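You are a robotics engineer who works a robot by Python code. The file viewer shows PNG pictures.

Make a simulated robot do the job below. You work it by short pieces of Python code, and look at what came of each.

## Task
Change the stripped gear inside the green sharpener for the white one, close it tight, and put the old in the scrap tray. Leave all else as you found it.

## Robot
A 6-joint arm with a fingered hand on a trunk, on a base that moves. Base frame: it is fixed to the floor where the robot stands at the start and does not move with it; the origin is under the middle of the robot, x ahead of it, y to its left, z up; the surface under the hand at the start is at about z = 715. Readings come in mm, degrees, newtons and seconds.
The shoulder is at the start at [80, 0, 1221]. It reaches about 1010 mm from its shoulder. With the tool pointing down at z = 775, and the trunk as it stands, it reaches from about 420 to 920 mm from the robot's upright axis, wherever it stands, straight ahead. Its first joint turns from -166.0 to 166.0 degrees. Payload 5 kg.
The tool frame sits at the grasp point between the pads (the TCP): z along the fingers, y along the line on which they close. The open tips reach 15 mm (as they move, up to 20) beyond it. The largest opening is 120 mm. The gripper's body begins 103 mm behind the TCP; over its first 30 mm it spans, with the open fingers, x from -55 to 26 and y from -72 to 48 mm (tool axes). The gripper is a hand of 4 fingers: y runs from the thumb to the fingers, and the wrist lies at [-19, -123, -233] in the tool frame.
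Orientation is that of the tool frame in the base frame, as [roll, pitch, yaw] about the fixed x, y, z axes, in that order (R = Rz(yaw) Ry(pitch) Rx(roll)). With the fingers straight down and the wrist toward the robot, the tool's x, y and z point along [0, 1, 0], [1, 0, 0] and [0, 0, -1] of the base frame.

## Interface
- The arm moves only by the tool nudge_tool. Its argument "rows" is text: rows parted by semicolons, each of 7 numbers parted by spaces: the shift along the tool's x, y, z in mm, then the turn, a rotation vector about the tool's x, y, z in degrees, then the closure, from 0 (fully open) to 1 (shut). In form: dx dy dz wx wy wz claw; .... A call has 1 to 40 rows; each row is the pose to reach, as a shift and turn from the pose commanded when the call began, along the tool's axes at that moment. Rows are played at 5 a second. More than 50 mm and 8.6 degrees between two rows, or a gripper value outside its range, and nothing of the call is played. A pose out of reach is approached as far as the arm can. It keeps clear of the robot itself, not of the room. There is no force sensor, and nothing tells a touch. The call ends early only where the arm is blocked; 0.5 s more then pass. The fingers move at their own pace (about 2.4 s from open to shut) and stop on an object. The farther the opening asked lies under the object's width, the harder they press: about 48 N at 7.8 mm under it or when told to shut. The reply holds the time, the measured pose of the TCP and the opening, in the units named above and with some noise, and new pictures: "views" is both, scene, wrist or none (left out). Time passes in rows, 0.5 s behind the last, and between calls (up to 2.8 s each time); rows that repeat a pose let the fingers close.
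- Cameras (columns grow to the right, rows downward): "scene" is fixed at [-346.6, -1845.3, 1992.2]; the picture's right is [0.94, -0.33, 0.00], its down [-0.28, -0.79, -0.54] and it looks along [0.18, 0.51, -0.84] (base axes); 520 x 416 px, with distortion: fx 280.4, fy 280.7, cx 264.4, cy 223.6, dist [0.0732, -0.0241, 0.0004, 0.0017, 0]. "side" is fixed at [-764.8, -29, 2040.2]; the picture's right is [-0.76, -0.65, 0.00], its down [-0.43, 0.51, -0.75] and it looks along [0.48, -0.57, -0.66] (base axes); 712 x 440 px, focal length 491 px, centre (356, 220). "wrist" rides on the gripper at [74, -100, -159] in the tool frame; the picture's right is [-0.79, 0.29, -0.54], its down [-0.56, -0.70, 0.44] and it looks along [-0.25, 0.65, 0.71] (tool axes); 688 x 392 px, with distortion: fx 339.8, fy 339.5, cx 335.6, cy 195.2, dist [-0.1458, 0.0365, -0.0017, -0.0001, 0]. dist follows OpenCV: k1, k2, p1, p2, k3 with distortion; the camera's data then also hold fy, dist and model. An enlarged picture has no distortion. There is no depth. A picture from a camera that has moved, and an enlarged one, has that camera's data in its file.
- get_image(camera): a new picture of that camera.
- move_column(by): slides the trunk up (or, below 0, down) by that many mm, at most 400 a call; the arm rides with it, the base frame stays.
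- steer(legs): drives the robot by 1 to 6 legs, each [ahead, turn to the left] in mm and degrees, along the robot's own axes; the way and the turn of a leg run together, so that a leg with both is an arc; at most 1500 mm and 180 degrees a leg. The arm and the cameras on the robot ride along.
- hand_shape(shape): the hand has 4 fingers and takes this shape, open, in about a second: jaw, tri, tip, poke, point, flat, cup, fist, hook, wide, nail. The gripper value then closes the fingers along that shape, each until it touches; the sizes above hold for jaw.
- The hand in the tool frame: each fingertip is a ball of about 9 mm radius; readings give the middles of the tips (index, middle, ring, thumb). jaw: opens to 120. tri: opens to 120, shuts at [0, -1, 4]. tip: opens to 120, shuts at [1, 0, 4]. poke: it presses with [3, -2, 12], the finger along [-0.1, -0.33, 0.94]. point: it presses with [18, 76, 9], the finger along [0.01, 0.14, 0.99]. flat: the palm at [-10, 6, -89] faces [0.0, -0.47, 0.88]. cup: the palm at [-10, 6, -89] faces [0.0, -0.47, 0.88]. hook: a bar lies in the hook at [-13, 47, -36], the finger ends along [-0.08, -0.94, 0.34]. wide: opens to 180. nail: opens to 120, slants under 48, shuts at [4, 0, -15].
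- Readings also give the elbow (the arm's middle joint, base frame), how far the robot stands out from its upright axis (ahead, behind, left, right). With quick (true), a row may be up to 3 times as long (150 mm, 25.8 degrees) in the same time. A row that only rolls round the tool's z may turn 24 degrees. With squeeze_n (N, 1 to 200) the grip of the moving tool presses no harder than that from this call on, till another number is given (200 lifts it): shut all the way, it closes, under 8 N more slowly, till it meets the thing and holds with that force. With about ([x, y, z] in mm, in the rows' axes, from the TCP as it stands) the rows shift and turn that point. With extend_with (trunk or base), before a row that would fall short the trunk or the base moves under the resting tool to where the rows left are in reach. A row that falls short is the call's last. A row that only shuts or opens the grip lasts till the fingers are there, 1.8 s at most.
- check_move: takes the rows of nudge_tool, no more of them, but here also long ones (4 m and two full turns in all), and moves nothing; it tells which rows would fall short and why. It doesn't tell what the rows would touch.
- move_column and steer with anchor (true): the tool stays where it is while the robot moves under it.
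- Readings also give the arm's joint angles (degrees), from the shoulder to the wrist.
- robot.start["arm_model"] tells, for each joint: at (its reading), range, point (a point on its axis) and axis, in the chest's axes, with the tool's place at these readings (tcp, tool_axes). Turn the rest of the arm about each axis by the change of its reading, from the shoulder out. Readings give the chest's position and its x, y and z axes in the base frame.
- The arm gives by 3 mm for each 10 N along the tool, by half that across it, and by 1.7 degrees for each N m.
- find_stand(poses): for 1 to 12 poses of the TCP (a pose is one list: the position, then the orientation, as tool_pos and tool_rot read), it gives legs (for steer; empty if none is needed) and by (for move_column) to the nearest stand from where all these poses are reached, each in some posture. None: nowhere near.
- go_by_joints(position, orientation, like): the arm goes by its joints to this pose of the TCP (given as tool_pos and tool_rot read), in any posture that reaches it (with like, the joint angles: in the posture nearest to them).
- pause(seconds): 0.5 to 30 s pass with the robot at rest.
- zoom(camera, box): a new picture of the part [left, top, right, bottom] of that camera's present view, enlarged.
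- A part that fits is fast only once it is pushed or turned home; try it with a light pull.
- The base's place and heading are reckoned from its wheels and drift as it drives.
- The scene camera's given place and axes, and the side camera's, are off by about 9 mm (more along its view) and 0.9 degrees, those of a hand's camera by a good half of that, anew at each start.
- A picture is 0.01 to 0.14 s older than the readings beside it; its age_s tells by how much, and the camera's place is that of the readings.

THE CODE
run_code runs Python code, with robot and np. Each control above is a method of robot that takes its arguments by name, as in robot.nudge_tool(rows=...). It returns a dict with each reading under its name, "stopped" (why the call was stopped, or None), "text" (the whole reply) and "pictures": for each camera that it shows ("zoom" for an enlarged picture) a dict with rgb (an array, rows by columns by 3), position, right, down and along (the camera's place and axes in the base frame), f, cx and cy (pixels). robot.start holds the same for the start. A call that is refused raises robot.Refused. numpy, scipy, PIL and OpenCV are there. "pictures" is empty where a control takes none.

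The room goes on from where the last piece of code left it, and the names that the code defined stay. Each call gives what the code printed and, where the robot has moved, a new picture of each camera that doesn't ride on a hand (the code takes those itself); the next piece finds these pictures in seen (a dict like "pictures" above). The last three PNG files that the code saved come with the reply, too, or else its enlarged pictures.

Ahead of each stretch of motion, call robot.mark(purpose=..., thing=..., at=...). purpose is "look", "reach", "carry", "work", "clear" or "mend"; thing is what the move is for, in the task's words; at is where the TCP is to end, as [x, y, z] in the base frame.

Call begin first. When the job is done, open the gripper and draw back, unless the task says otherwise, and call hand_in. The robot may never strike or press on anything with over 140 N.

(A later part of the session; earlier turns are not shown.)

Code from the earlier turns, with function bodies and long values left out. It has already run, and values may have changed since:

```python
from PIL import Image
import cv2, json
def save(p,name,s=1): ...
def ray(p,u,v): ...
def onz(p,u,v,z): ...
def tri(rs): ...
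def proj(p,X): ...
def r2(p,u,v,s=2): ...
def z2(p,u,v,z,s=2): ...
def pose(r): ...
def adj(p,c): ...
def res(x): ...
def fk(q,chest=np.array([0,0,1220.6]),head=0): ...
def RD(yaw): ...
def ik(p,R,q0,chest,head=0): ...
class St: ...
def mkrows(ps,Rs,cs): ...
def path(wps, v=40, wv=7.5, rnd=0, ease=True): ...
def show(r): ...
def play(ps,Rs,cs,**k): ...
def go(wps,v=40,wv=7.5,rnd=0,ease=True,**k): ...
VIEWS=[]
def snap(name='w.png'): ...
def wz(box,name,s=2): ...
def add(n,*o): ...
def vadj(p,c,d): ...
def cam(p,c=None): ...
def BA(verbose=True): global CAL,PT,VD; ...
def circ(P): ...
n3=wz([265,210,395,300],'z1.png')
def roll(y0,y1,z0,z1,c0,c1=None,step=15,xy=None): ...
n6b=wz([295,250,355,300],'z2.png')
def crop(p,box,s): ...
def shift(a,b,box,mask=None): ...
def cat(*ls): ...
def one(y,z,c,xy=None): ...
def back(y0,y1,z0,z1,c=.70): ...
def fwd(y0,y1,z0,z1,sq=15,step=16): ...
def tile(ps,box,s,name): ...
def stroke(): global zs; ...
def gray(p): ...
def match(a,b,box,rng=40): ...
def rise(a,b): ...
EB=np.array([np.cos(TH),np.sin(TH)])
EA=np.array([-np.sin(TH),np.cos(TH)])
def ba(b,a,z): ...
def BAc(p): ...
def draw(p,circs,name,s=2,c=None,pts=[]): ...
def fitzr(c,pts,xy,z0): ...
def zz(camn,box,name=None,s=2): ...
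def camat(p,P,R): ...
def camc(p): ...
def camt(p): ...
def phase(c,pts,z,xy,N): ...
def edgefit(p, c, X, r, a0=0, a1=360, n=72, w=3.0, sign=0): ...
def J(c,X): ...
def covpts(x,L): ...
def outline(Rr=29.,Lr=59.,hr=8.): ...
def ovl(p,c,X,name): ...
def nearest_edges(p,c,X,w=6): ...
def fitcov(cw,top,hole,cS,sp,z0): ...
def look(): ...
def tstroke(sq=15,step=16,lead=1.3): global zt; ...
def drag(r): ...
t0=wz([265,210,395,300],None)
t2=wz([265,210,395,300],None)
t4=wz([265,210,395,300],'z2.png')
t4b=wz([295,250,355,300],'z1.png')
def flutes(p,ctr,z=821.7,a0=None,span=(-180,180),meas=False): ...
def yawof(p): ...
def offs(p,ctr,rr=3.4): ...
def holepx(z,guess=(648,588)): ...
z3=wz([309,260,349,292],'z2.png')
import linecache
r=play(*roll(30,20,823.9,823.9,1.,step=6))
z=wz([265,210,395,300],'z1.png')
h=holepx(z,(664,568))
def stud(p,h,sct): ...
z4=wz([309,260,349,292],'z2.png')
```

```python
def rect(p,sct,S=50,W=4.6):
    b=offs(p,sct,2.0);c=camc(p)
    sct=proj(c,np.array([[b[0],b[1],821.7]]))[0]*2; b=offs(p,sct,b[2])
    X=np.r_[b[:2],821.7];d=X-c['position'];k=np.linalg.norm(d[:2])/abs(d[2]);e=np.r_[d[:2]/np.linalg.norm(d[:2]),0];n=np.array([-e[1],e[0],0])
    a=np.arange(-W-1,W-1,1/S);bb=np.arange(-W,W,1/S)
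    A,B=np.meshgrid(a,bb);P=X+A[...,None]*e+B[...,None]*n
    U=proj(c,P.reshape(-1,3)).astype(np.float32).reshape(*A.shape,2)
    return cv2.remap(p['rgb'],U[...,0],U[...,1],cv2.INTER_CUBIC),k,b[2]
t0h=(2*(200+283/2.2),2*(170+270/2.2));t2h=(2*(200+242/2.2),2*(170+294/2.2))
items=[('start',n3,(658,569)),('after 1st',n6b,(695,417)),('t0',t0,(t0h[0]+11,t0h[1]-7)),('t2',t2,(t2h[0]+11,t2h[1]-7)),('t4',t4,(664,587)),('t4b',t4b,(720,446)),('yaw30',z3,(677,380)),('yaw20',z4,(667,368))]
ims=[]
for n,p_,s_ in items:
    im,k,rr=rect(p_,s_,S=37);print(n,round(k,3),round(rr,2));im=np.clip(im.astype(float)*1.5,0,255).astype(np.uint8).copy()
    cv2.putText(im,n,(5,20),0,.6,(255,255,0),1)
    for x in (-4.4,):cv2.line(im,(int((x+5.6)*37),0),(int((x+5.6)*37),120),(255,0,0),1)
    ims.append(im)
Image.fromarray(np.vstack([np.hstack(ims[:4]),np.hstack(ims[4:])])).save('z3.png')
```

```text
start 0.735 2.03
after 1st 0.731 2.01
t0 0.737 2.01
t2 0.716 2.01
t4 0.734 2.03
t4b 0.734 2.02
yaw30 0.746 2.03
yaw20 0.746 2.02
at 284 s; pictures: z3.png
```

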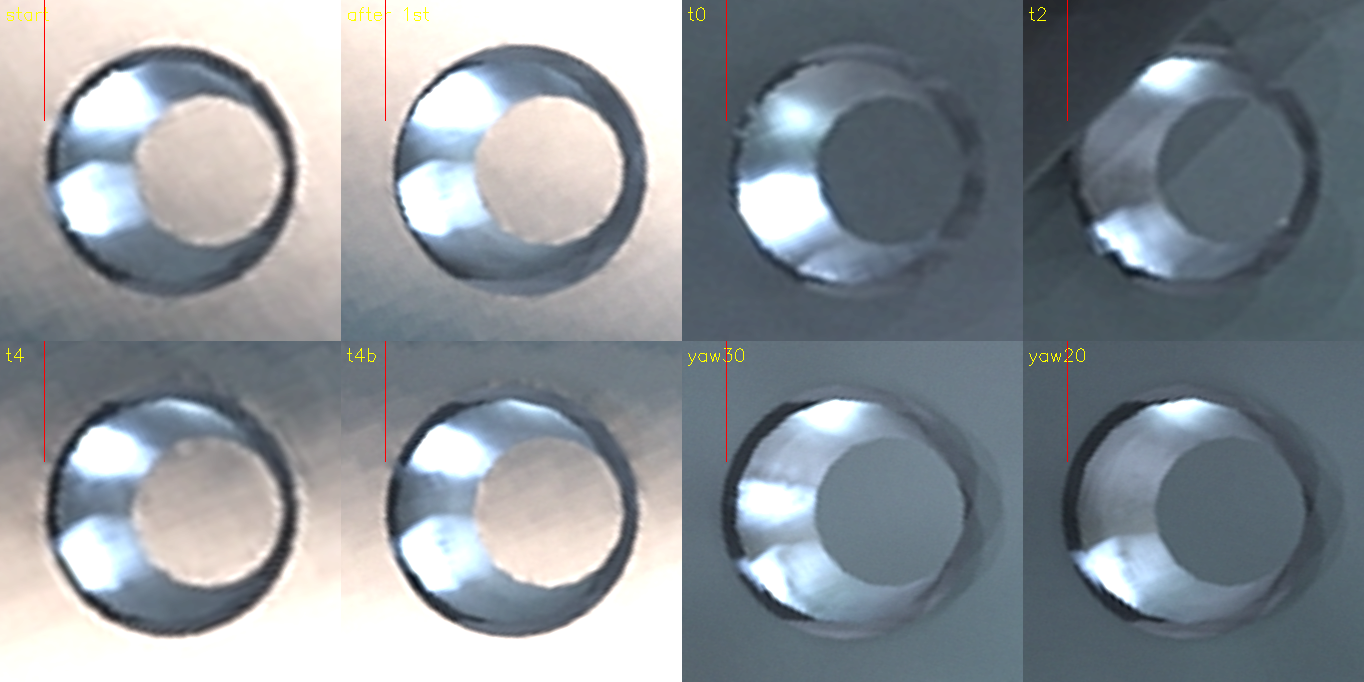

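```python
r=play(*roll(20,-5,823.9,823.9,1.,step=7))
print(r['opening'],drag(r),r['fingertips'])
p=snap(None); z=wz([265,210,395,300],'z1.png')
h=holepx(z,(660,566));print(h,flutes(z,h,span=(-5,43)))
z5=wz([309,260,349,292],'z2.png')
```

```text
t 285.3 pos [700.1, -406.8, 823.9] rot [-179.9, -0.3, -4.1] open 17.9 stop None | cmd [ 699.8 -408.7  823.9] 1.0
   tips [[11.7, 15.5, 3.6], [-12.2, 15.8, 2.8], [-32.9, -5.4, -77.9], [-2.8, -17.5, 2.2]] q [25.0, 49.8, 0.0, 58.3, -34.0, -92.4, 62.9] chest [0.1, 1.5, 1221.1]
17.9 4.398705354995532 [[11.7, 15.5, 3.6], [-12.2, 15.8, 2.8], [-32.9, -5.4, -77.9], [-2.8, -17.5, 2.2]]
view 99
(np.float64(658.5982733139059), np.float64(560.6370466161129)) (7.6, 0.19, 0.04)
at 285 s; pictures: scene, side, z1.png, z2.png
```

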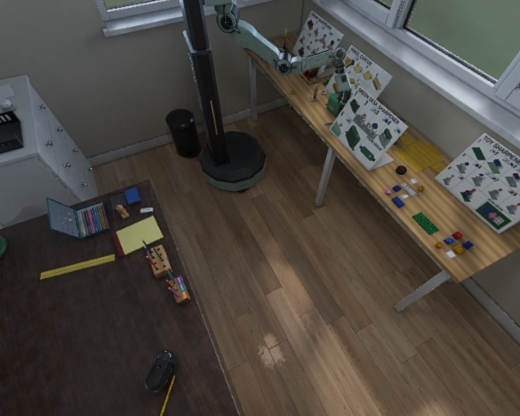

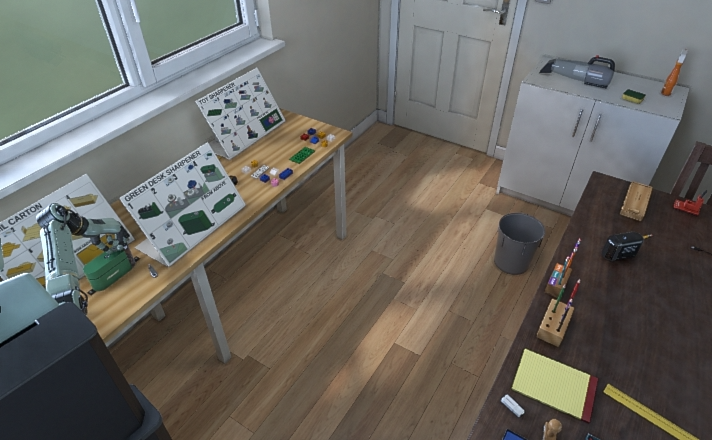

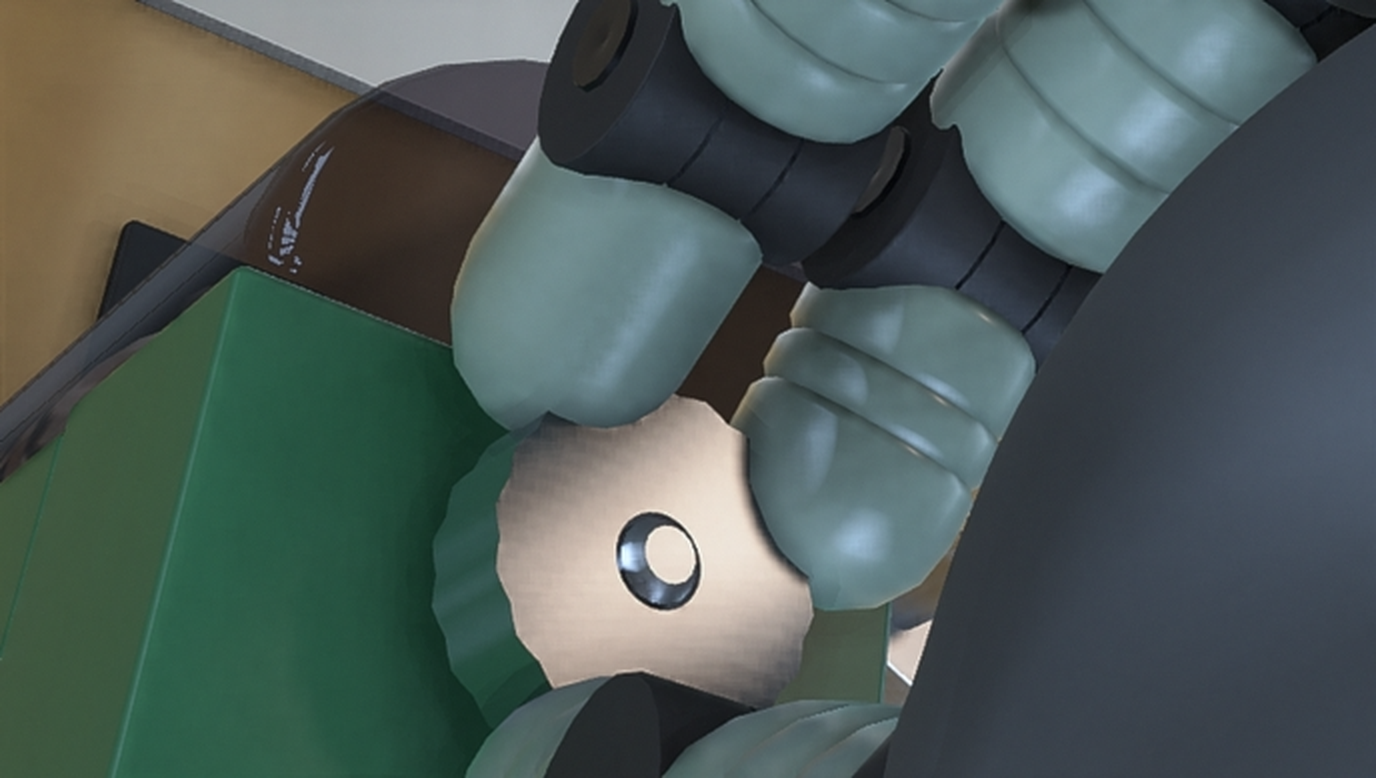

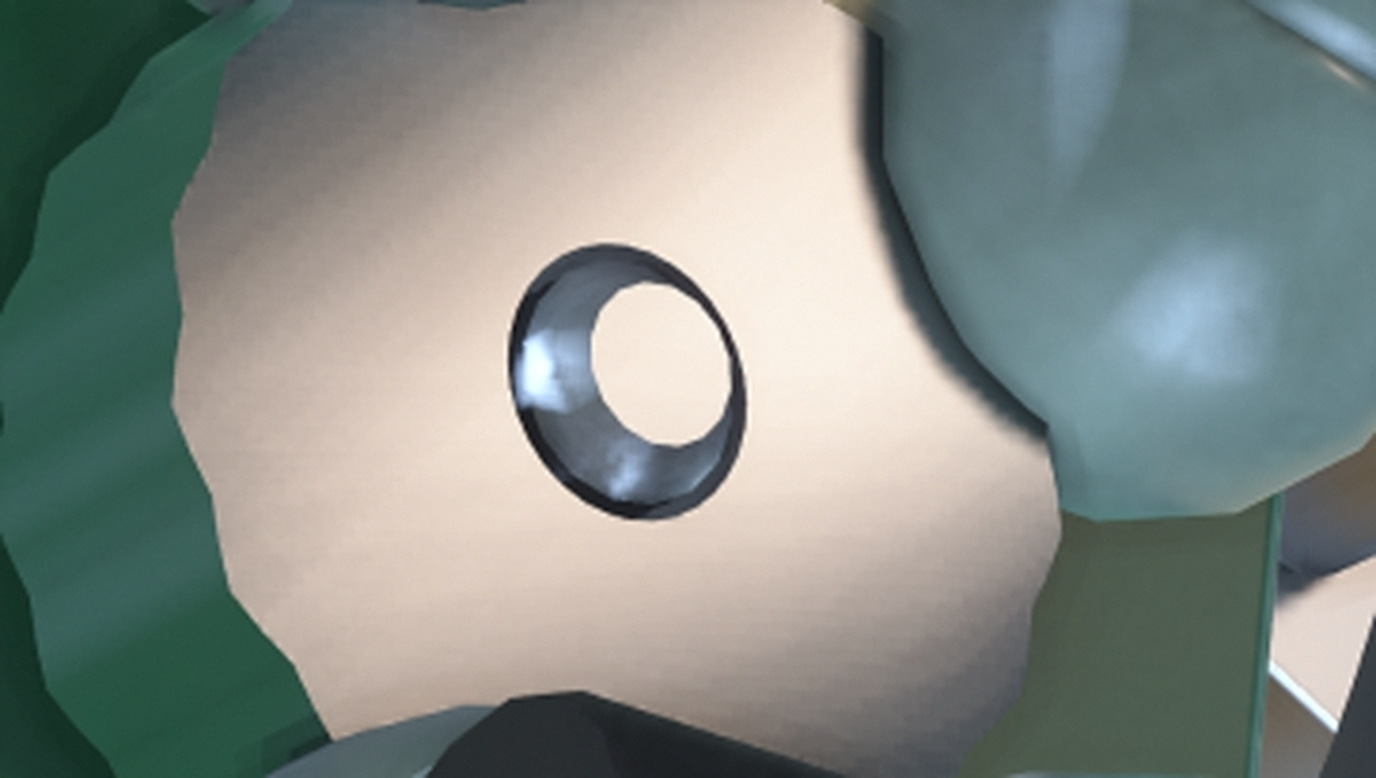

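```python
print(stud(z5,(627,382),(661,364)),stud(z,(658,561),(670,555)))
r=play(*roll(-5,-18,823.9,823.9,1.,step=6))
print(r['opening'],drag(r),r['fingertips'])
p=snap(None); z=wz([265,210,395,300],'z1.png')
h=holepx(z,(658,562));print(h,flutes(z,h,span=(-18,30)))
z6=wz([309,260,349,292],'z2.png')
```

```text
(np.float64(3.43), np.float64(2.03), 1.557) (np.float64(3.4), np.float64(2.03), 1.492)
t 286.4 pos [697.9, -406.7, 822.9] rot [-179.8, 0.1, -17.5] open 17.4 stop None | cmd [ 699.8 -408.7  823.9] 1.0
   tips [[9.0, 18.7, 4.1], [-12.0, 13.5, 3.2], [-32.9, -5.4, -77.9], [-2.9, -17.0, 1.9]] q [24.0, 55.6, 0.0, 46.6, -36.9, -96.0, 77.4] chest [-0.6, 1.6, 1221.1]
17.4 2.4219428818425324 [[9.0, 18.7, 4.1], [-12.0, 13.5, 3.2], [-32.9, -5.4, -77.9], [-2.9, -17.0, 1.9]]
view 100
(np.float64(656.2123829685103), np.float64(559.954440435608)) (6.7, 0.31, 0.76)
at 286 s; pictures: scene, side, z1.png, z2.png
```

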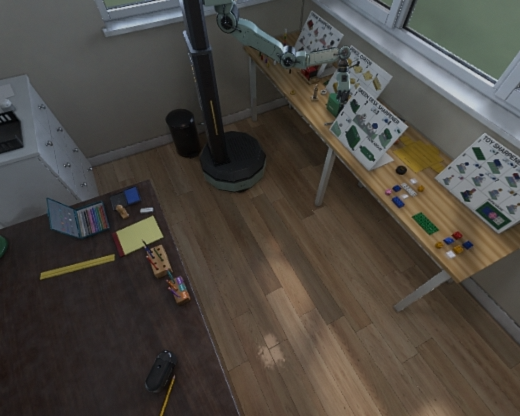

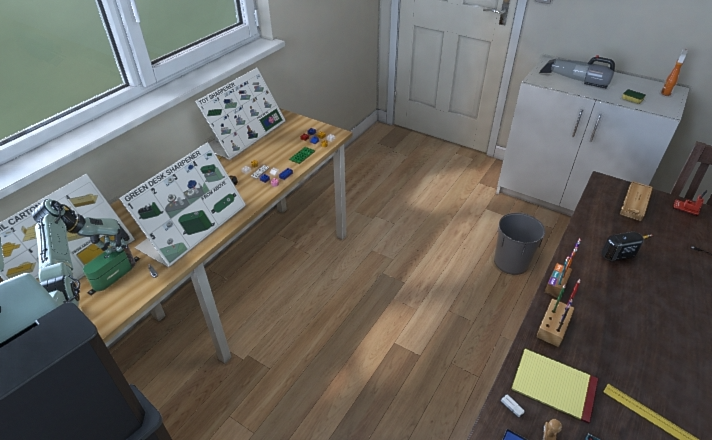

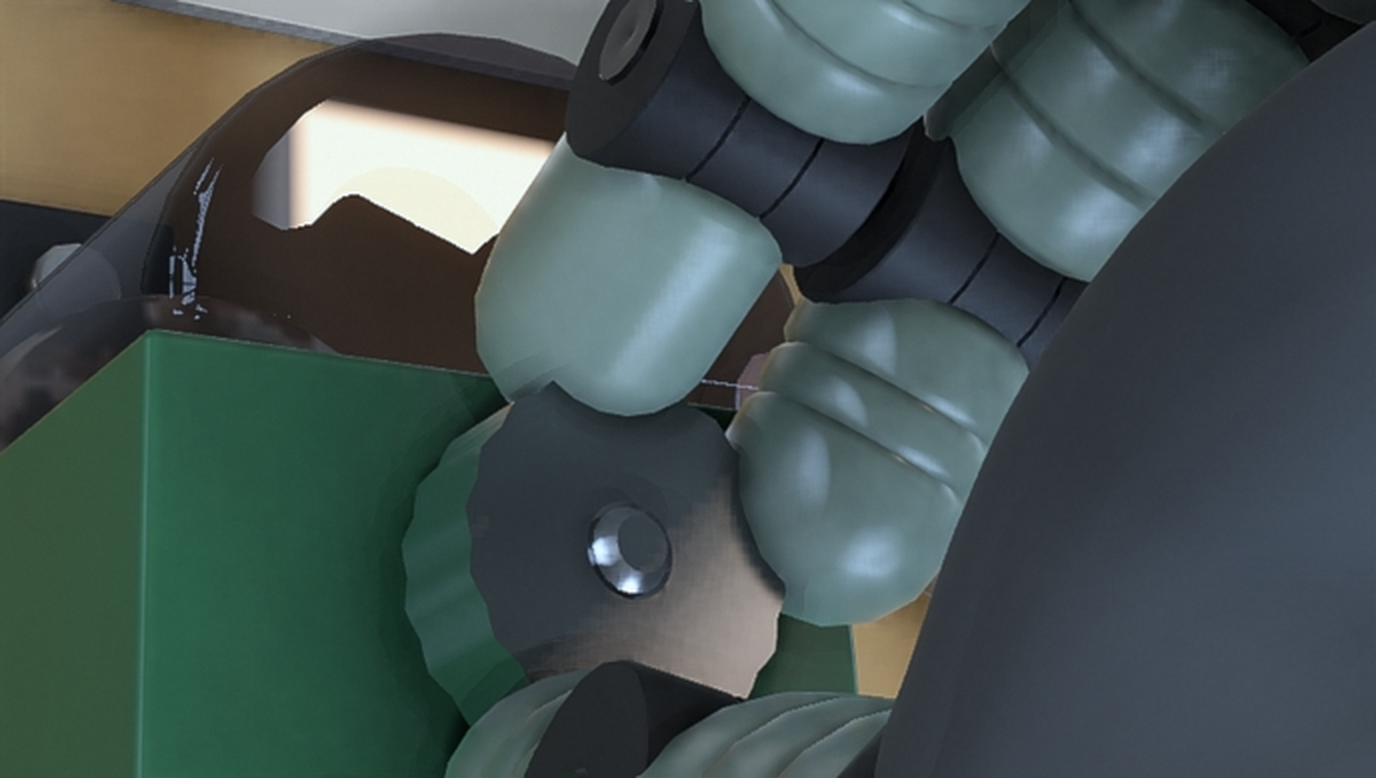

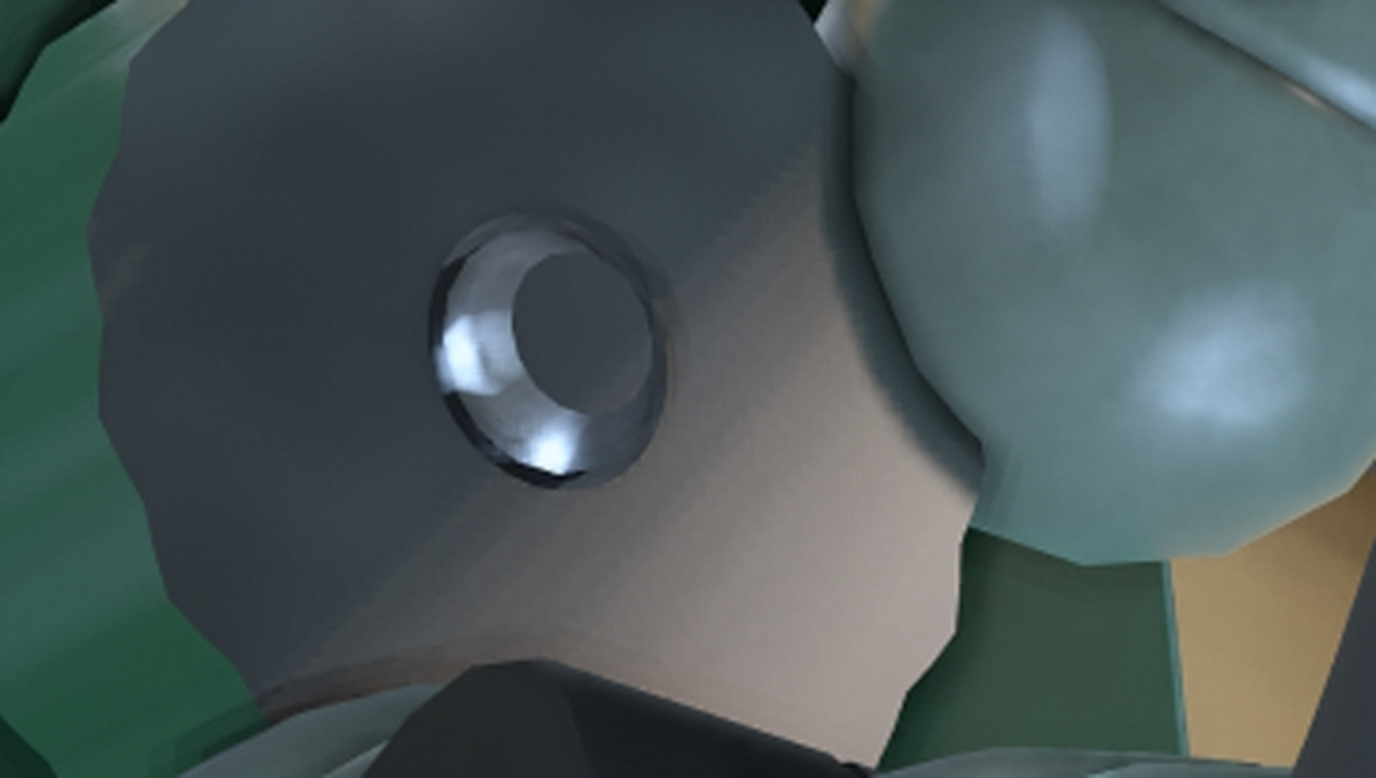

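```python
print(flutes(z,(630,551),span=(-18,30)),flutes(z6,(548,350),span=(-10,38)),flutes(z5,(627,382),span=(3,51)),flutes(z4,(636,384),span=(28,76)),flutes(z3,(646,397),span=(38,86)))
items=[('start',n3,(658,569)),('t4b',t4b,(720,446)),('yaw30',z3,(677,380)),('yaw20',z4,(667,368)),('yaw-5',z5,(661,364)),('yaw-18',z6,(582,332))]
ims=[]
for n,p_,s_ in items:
    im,k,rr=rect(p_,s_,S=48);print(n,round(k,3),round(rr,2));im=np.clip(im.astype(float)*1.5,0,255).astype(np.uint8).copy()
    cv2.putText(im,n,(5,20),0,.6,(255,255,0),1)
    for x in (-4.4,):cv2.line(im,(int((x+5.6)*48),0),(int((x+5.6)*48),200),(255,0,0),1)
    ims.append(im)
Image.fromarray(np.vstack([np.hstack(ims[:3]),np.hstack(ims[3:])])).save('z3.png')
```

```text
(18.7, 0.2, 0.03) (19.1, 0.2, 0.02) (7.7, 0.21, 0.02) (4.7, 0.2, 0.02) (12.2, 0.21, 0.03)
start 0.735 2.03
t4b 0.734 2.02
yaw30 0.746 2.03
yaw20 0.746 2.02
yaw-5 0.745 2.03
yaw-18 0.735 2.02
at 286 s; pictures: z3.png
```

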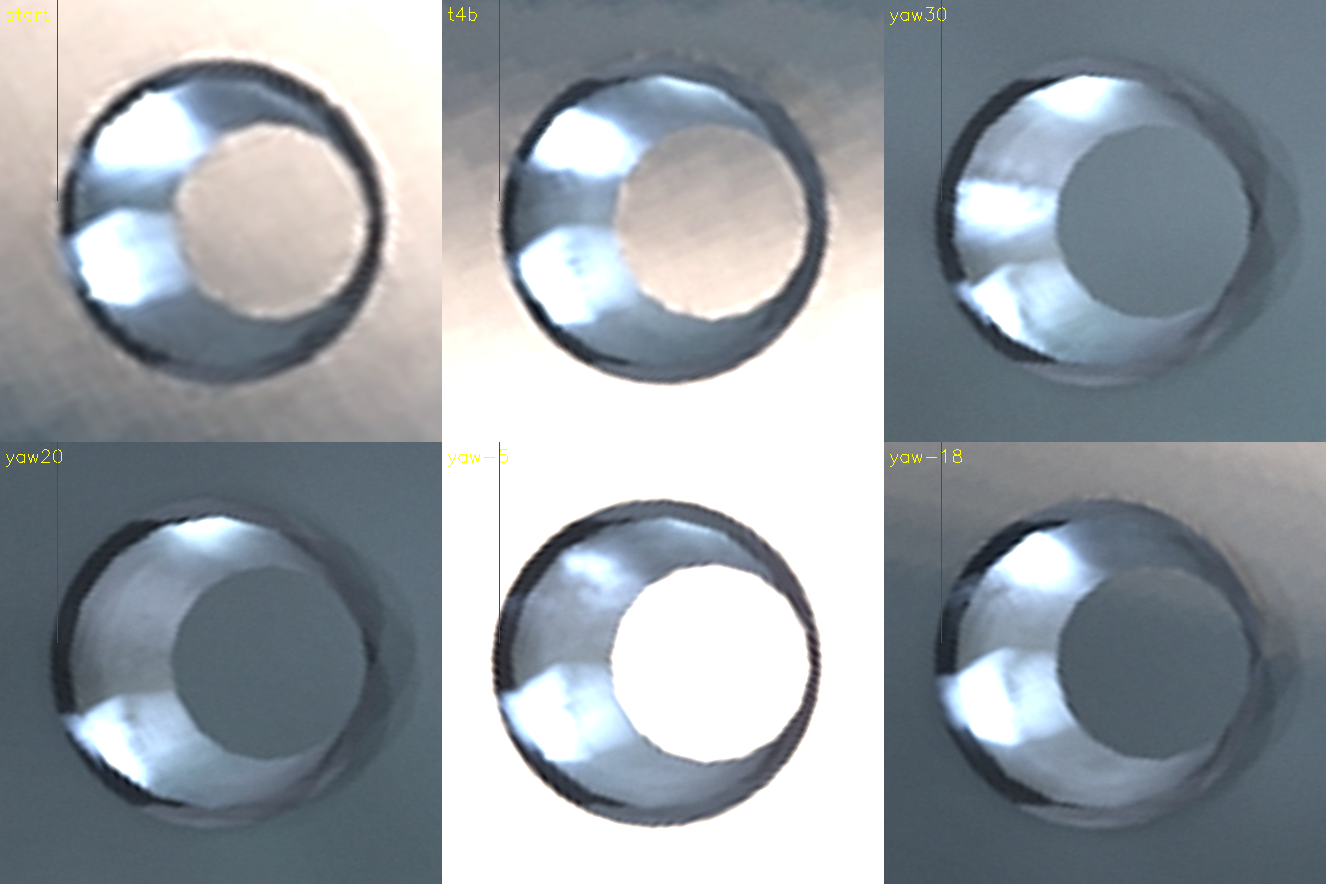

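```python
def findhole(z):
    # the hole's pixel from the nut's outline, searched round the usual place
    best=None;y=yawof(z)
    for u in range(615,690,6):
        for v in range(535,610,6):
            f=flutes(z,(u,v),span=(y,y+48))
            if best is None or f[2]<best[0][2]: best=(f,(u,v))
    return best
robot.mark(purpose='work',thing='cover nut of the green sharpener',at=[699.8,-408.7,823.9])
r=back(-18,75,824.0,824.0)
p=snap(None); za=wz([265,210,395,300],'z0.png')
r=play(*cat(one(75,823.9,.8),one(75,823.9,1.),one(75,823.9,1.),roll(75,52,823.9,823.9,1.,step=7.5)),squeeze_n=25)
print(r['opening'],drag(r),r['fingertips'])
p=snap(None); zb=wz([265,210,395,300],'z1.png')
```

```text
t 289.5 pos [700.5, -408.4, 824.8] rot [179.8, 0.4, 75.1] open 34.9 stop None | cmd [ 699.8 -408.7  824. ] 0.7
   tips [[11.1, 27.3, 5.6], [-11.7, 27.3, 4.8], [-32.4, -7.6, -65.8], [0.1, -27.0, 4.1]] q [38.5, 43.4, 0.0, 71.0, 14.0, -79.9, -22.0] chest [0.4, -0.8, 1220.2]
view 101
t 292.2 pos [697.3, -408.9, 823.4] rot [-179.7, -0.2, 52.3] open 18.9 stop None | cmd [ 699.8 -408.7  823.9] 1.0
   tips [[11.4, 15.9, 3.7], [-12.0, 16.3, 3.6], [-33.6, -4.6, -77.8], [-3.3, -17.9, 1.3]] q [34.4, 41.0, 0.0, 75.6, -1.9, -79.9, 2.9] chest [0.2, -0.6, 1220.2]
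18.9 5.042451069170913 [[11.4, 15.9, 3.7], [-12.0, 16.3, 3.6], [-33.6, -4.6, -77.8], [-3.3, -17.9, 1.3]]
view 102
at 292 s; pictures: scene, side, z0.png, z1.png
```

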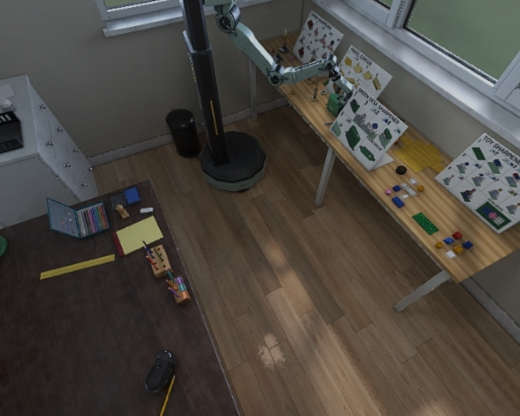

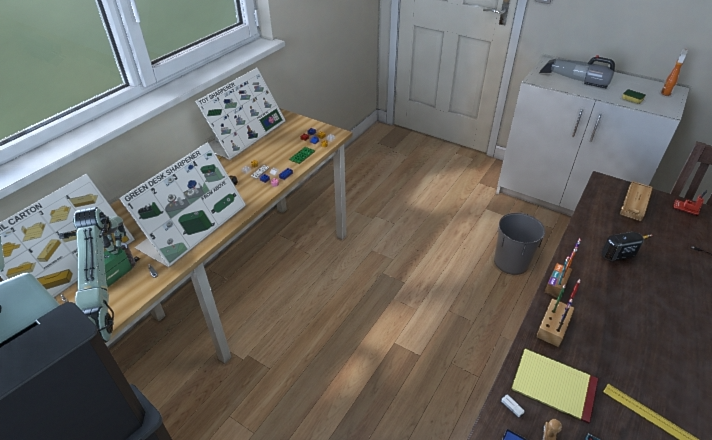

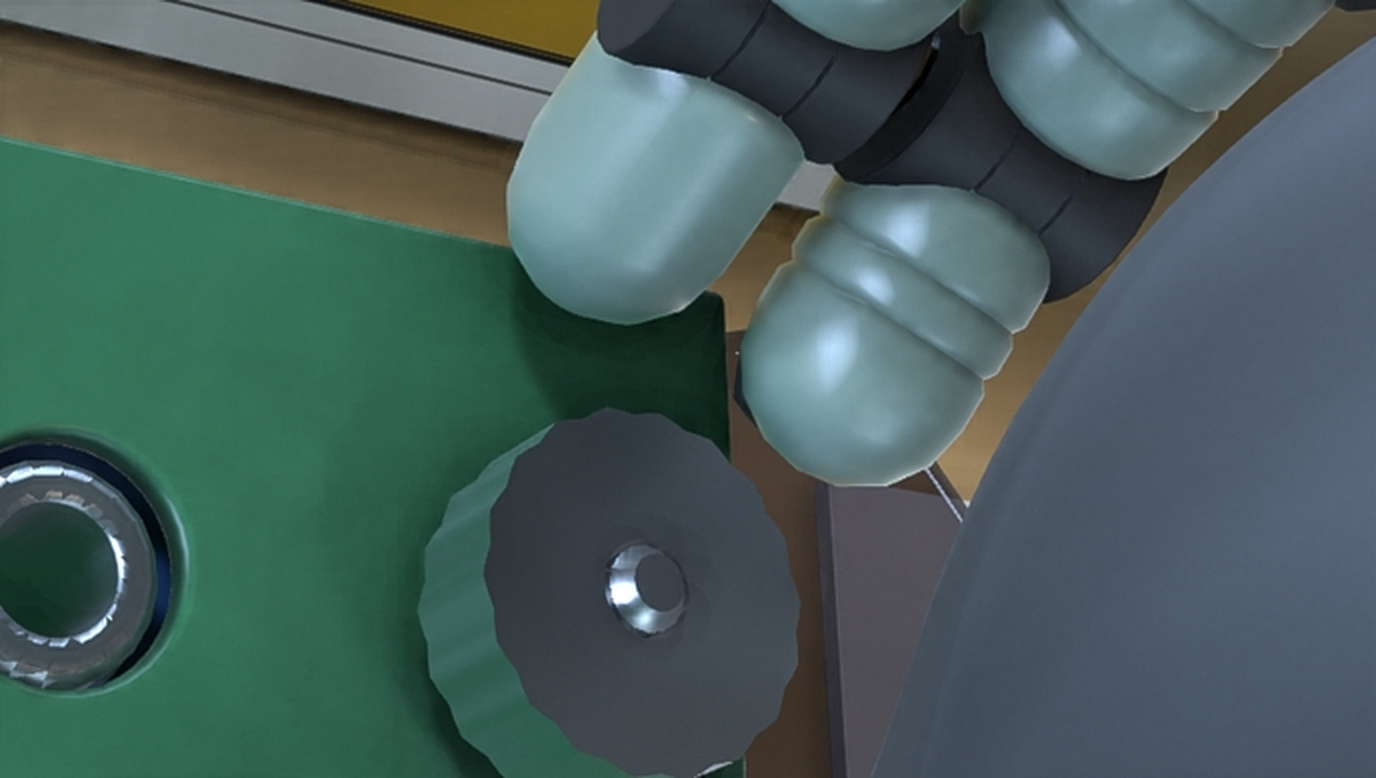

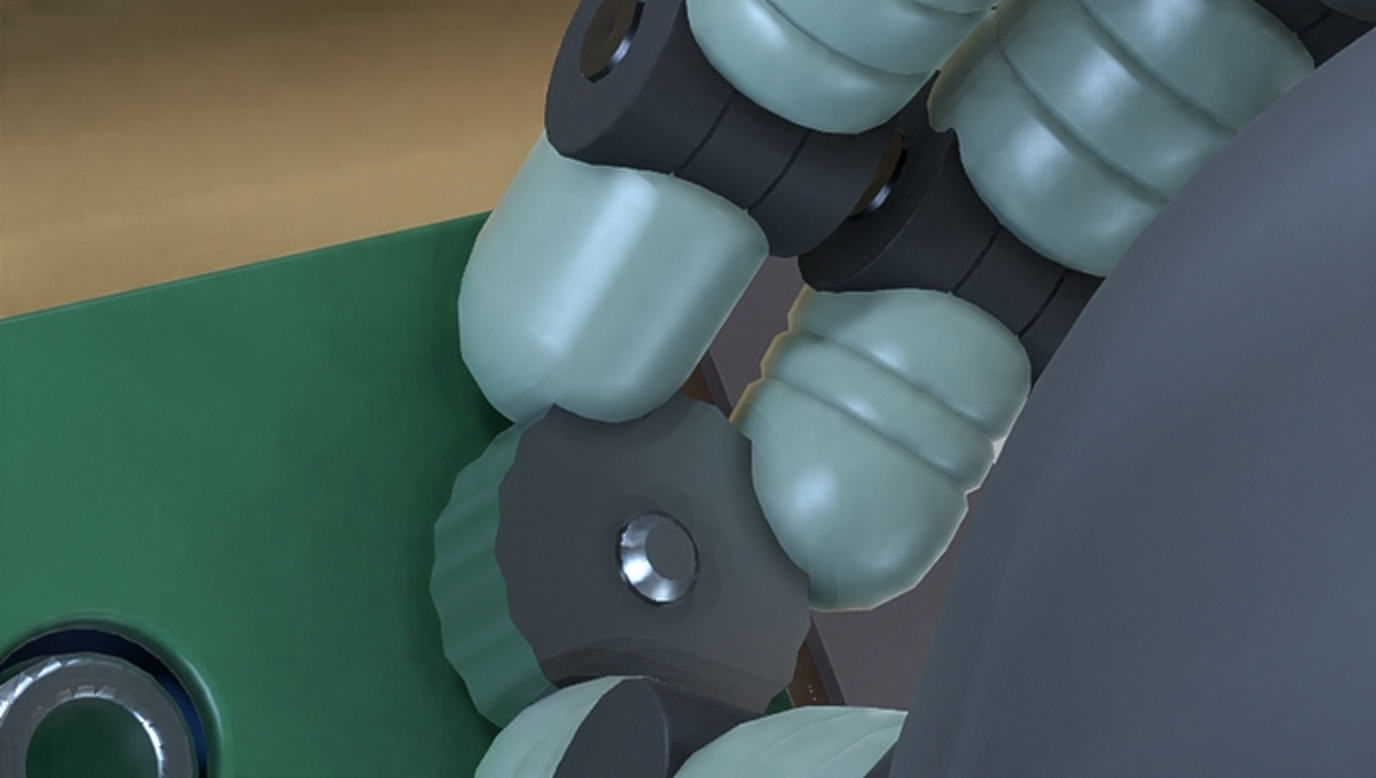

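```python
print(flutes(za,(646,589),span=(75,123)),flutes(zb,(657,558),span=(52,100)))
```

```text
(0.5, 0.2, 0.03) (0.1, 0.2, 0.03)
at 292 s; pictures: none, as the robot has not moved
```

```python
r=play(*roll(52,41,823.9,823.9,1.,step=6))
print(r['opening'],drag(r),r['fingertips'])
p=snap(None); zc=wz([265,210,395,300],'z1.png')
print(findhole(zc))
```

```text
t 293.1 pos [696.3, -409.8, 823.5] rot [-179.9, -0.1, 41.2] open 19.3 stop None | cmd [ 699.8 -408.7  823.9] 1.0
   tips [[11.1, 18.5, 4.3], [-11.6, 14.1, 3.0], [-33.6, -4.6, -77.8], [-2.4, -16.2, 2.0]] q [32.3, 40.9, 0.0, 75.7, -9.8, -81.0, 14.8] chest [-0.4, -0.4, 1220.4]
19.3 3.7848214009530454 [[11.1, 18.5, 4.3], [-11.6, 14.1, 3.0], [-33.6, -4.6, -77.8], [-2.4, -16.2, 2.0]]
view 103
((0.4, 0.2, 0.03), (627, 541))
at 293 s; pictures: scene, side, z1.png
```

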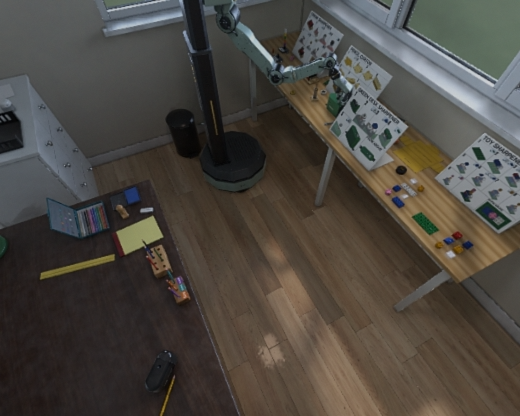

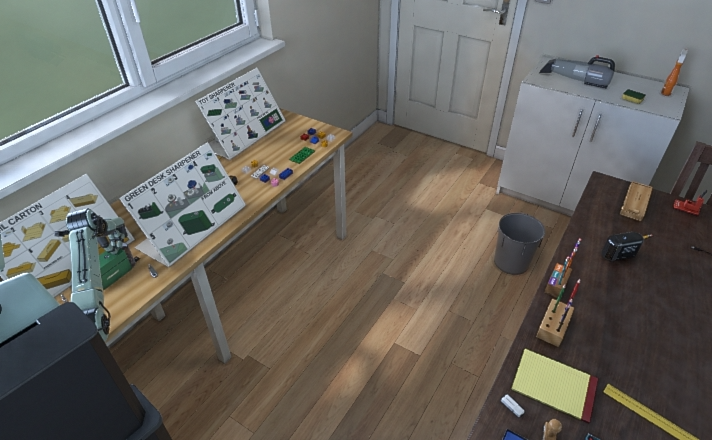

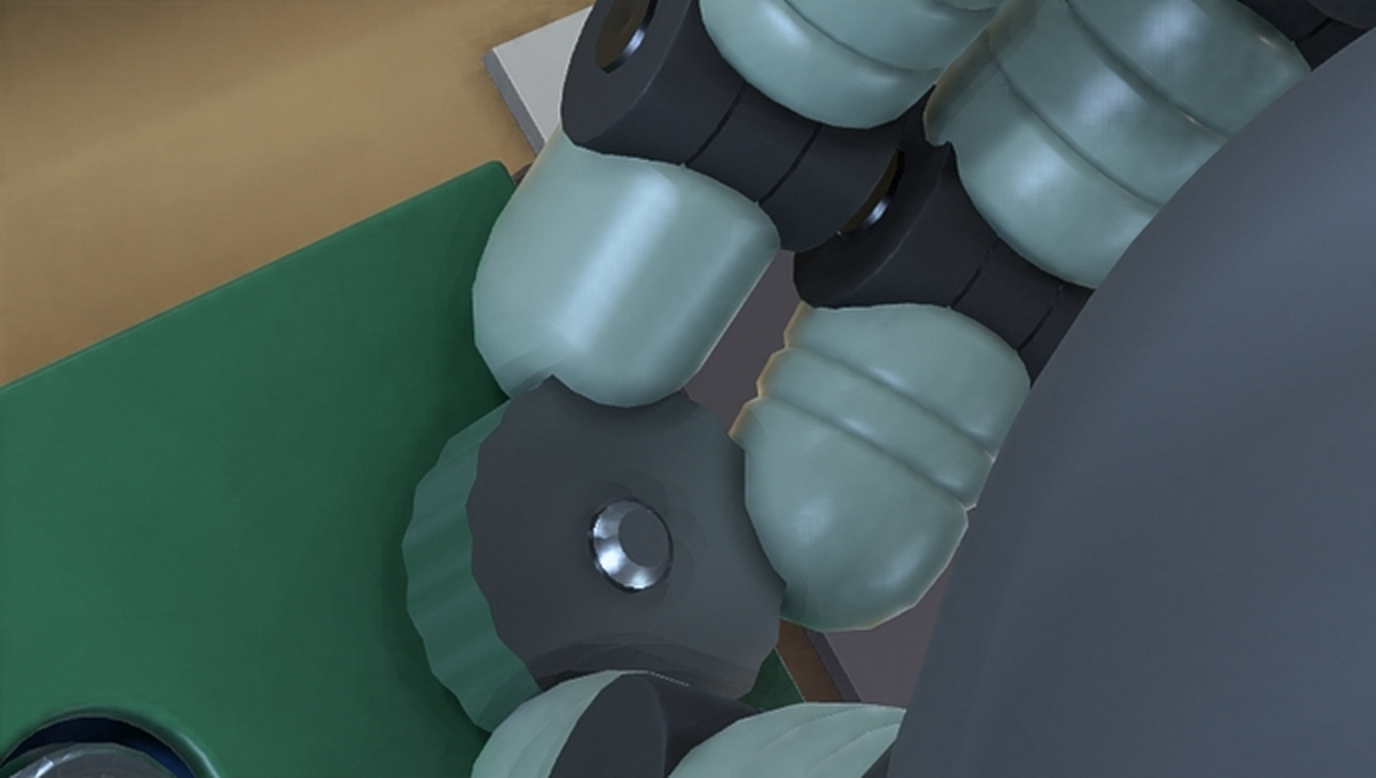

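```python
print(flutes(zc,(631,545),span=(41,89)))
save(VIEWS[94],'a.png',2); save(VIEWS[100],'b.png',2); save(VIEWS[99],'c.png',2)
print(EA,EB)
```

```text
(19.4, 0.21, 0.03)
[-0.1  1. ] [1.  0.1]
at 293 s; pictures: a.png, b.png, c.png
```

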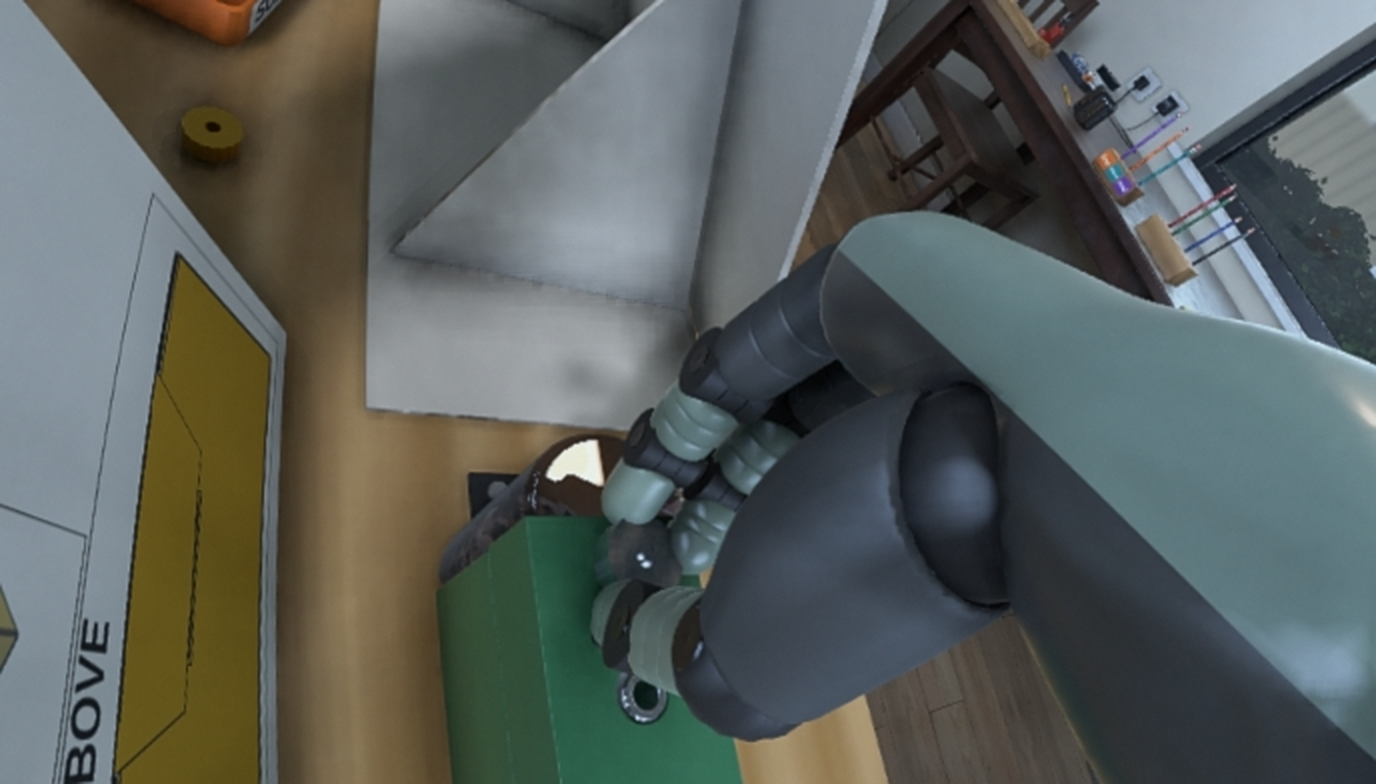

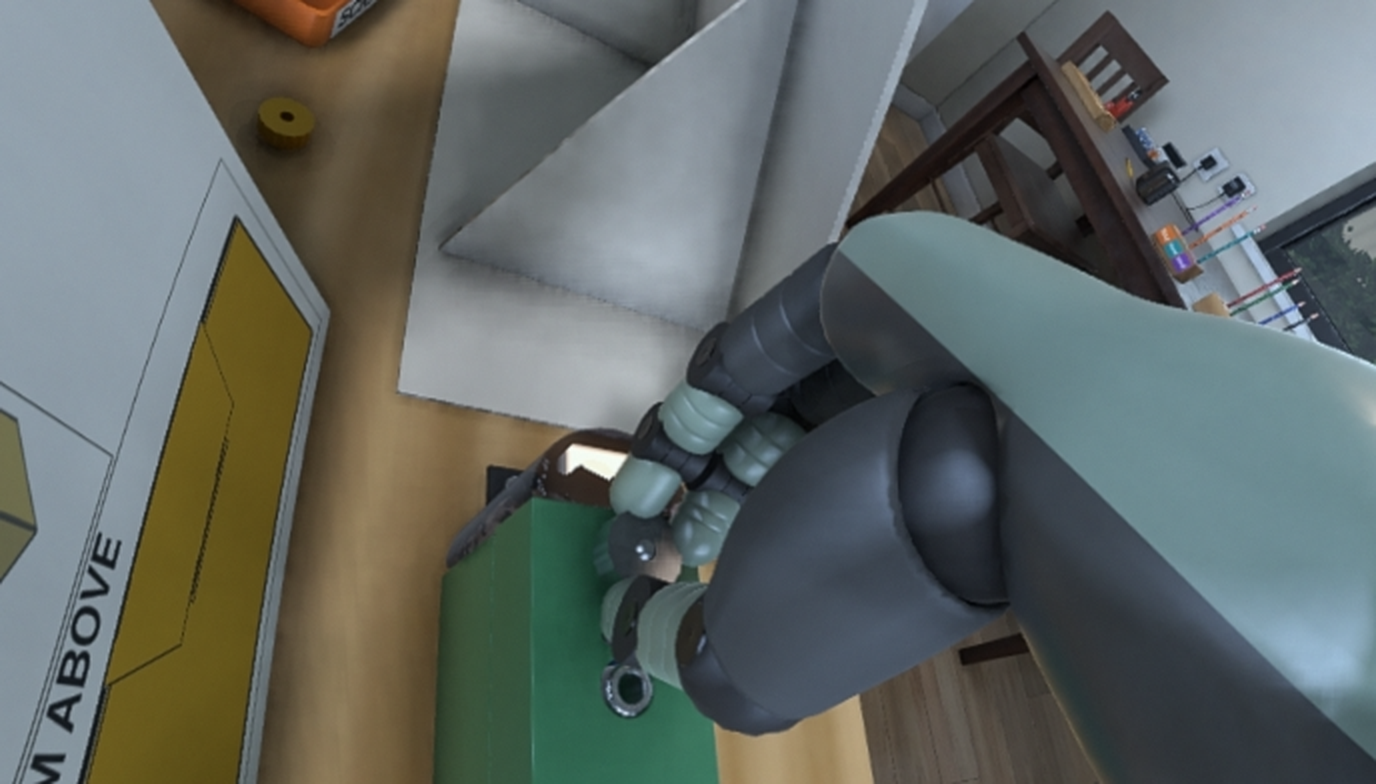

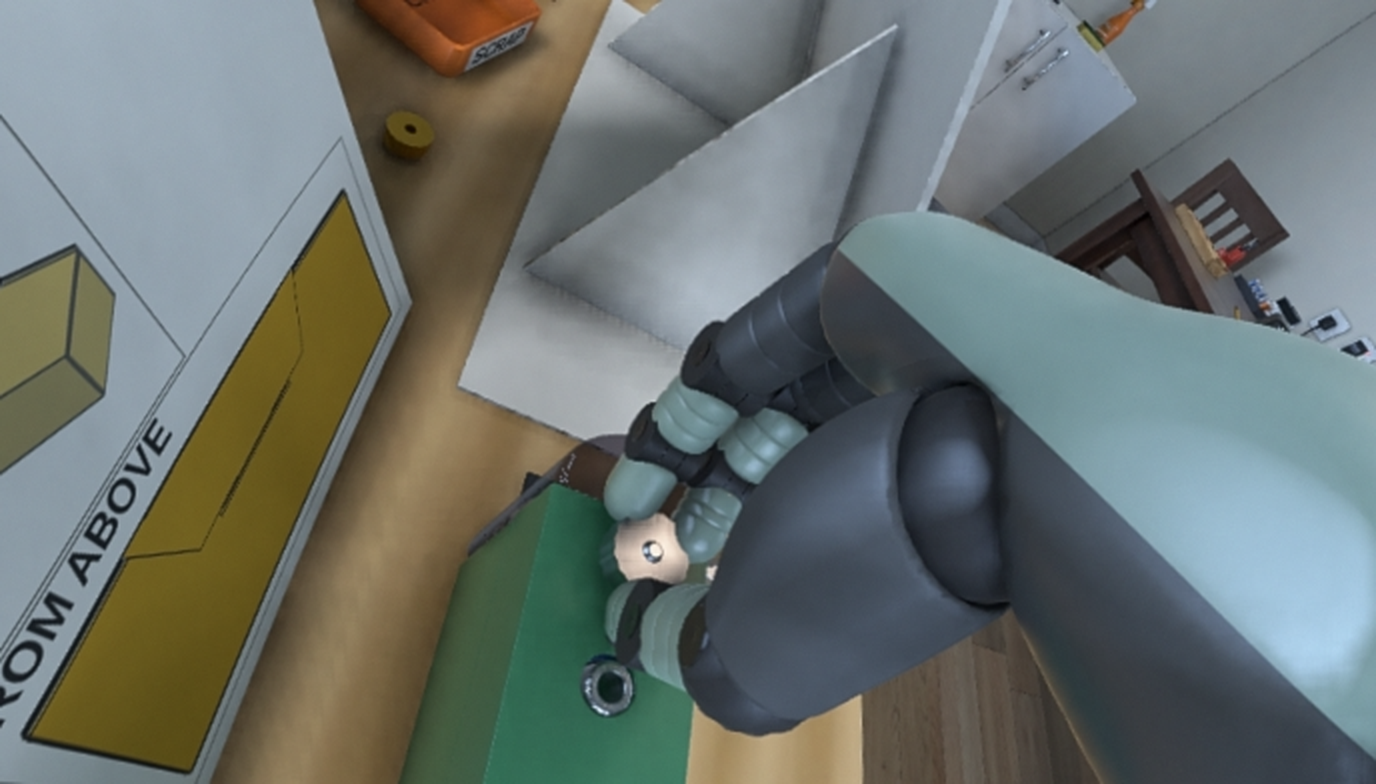

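```python
for v in VIEWS:
    u=proj(cam(v),[915,-745,730])[0]; c=cam(v)
    if 20<u[0]<670 and 15<u[1]<380 and (np.array([915,-745,730])-c['position'])@c['along']>0: print(v['id'],u.round(),round(yawof(v)),v['cmd'][0].round(),c['position'].round())
save(VIEWS[97],'a.png',2); save(VIEWS[98],'b.png',2); p=snap('c.png')
```

```text
0 [604. 346.] 90 [584. 118. 906.] [ 491.  190. 1066.]
1 [406. 108.] 40 [ 660. -250.  903.] [ 656. -134. 1064.]
5 [534. 374.] 110 [ 699. -409.  824.] [ 586. -377.  984.]
29 [608. 241.] 90 [ 506. -166.  748.] [413. -94. 909.]
30 [619. 238.] 90 [ 506. -166.  731.] [413. -96. 890.]
31 [563. 324.] 97 [ 694. -356.  797.] [ 594. -297.  957.]
32 [563. 324.] 97 [ 694. -356.  797.] [ 593. -296.  956.]
33 [526. 332.] 97 [ 694. -356.  856.] [ 594. -298. 1017.]
34 [589. 240.] 97 [ 559. -366.  737.] [ 458. -306.  897.]
35 [589. 240.] 97 [ 559. -366.  737.] [ 458. -307.  897.]
36 [527. 325.] 97 [ 696. -372.  845.] [ 594. -314. 1005.]
37 [550. 321.] 97 [ 695. -372.  807.] [ 595. -313.  967.]
38 [549. 321.] 97 [ 695. -372.  807.] [ 594. -313.  967.]
39 [529. 326.] 97 [ 695. -372.  840.] [ 595. -314. 1000.]
40 [620. 267.] 97 [ 528. -249.  736.] [ 427. -189.  896.]
41 [620. 267.] 97 [ 528. -249.  736.] [ 427. -188.  896.]
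42 [562. 328.] 97 [ 690. -342.  800.] [ 589. -283.  962.]
43 [562. 328.] 97 [ 690. -342.  800.] [ 589. -283.  962.]
44 [546. 331.] 97 [ 690. -342.  830.] [ 589. -283.  990.]
45 [634. 251.] 88 [498. -61. 736.] [410.  13. 896.]
49 [544. 332.] 97 [ 690. -342.  830.] [ 589. -282.  991.]
50 [559. 338.] 99 [ 689. -342.  811.] [ 586. -285.  970.]
51 [566. 339.] 100 [ 689. -342.  800.] [ 585. -286.  961.]
52 [568. 340.] 100 [ 689. -342.  799.] [ 586. -285.  959.]
53 [626. 289.] 101 [ 528. -249.  736.] [ 423. -196.  896.]
54 [627. 290.] 101 [ 527. -247.  736.] [ 424. -193.  896.]
55 [529. 326.] 97 [ 695. -372.  840.] [ 593. -314. 1000.]
56 [545. 344.] 102 [ 695. -371.  822.] [ 589. -319.  983.]
57 [553. 353.] 103 [ 695. -371.  814.] [ 588. -322.  975.]
58 [559. 351.] 103 [ 695. -371.  806.] [ 588. -322.  967.]
59 [588. 242.] 97 [ 559. -366.  736.] [ 458. -307.  897.]
60 [526. 334.] 97 [ 694. -356.  856.] [ 592. -297. 1016.]
61 [554. 325.] 97 [ 693. -356.  808.] [ 594. -296.  967.]
62 [561. 323.] 97 [ 693. -356.  797.] [ 593. -296.  956.]
63 [631. 266.] 95 [ 506. -167.  730.] [ 406. -104.  890.]
85 [514. 280.] 90 [ 700. -409.  824.] [ 606. -337.  983.]
86 [513. 278.] 90 [ 700. -409.  824.] [ 607. -337.  984.]
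87 [377.  83.] 35 [ 700. -409.  824.] [ 706. -294.  985.]
95 [485. 218.] 75 [ 700. -409.  824.] [ 629. -315.  984.]
96 [452. 162.] 60 [ 700. -409.  824.] [ 654. -299.  985.]
97 [363.  68.] 30 [ 700. -409.  824.] [ 715. -293.  984.]
98 [328.  42.] 20 [ 700. -409.  824.] [ 733. -295.  984.]
101 [484. 218.] 75 [ 700. -409.  824.] [ 628. -315.  983.]
102 [433. 134.] 52 [ 700. -409.  824.] [ 669. -295.  984.]
103 [398.  99.] 41 [ 700. -409.  824.] [ 690. -292.  984.]
view 104
at 293 s; pictures: a.png, b.png, c.png
```

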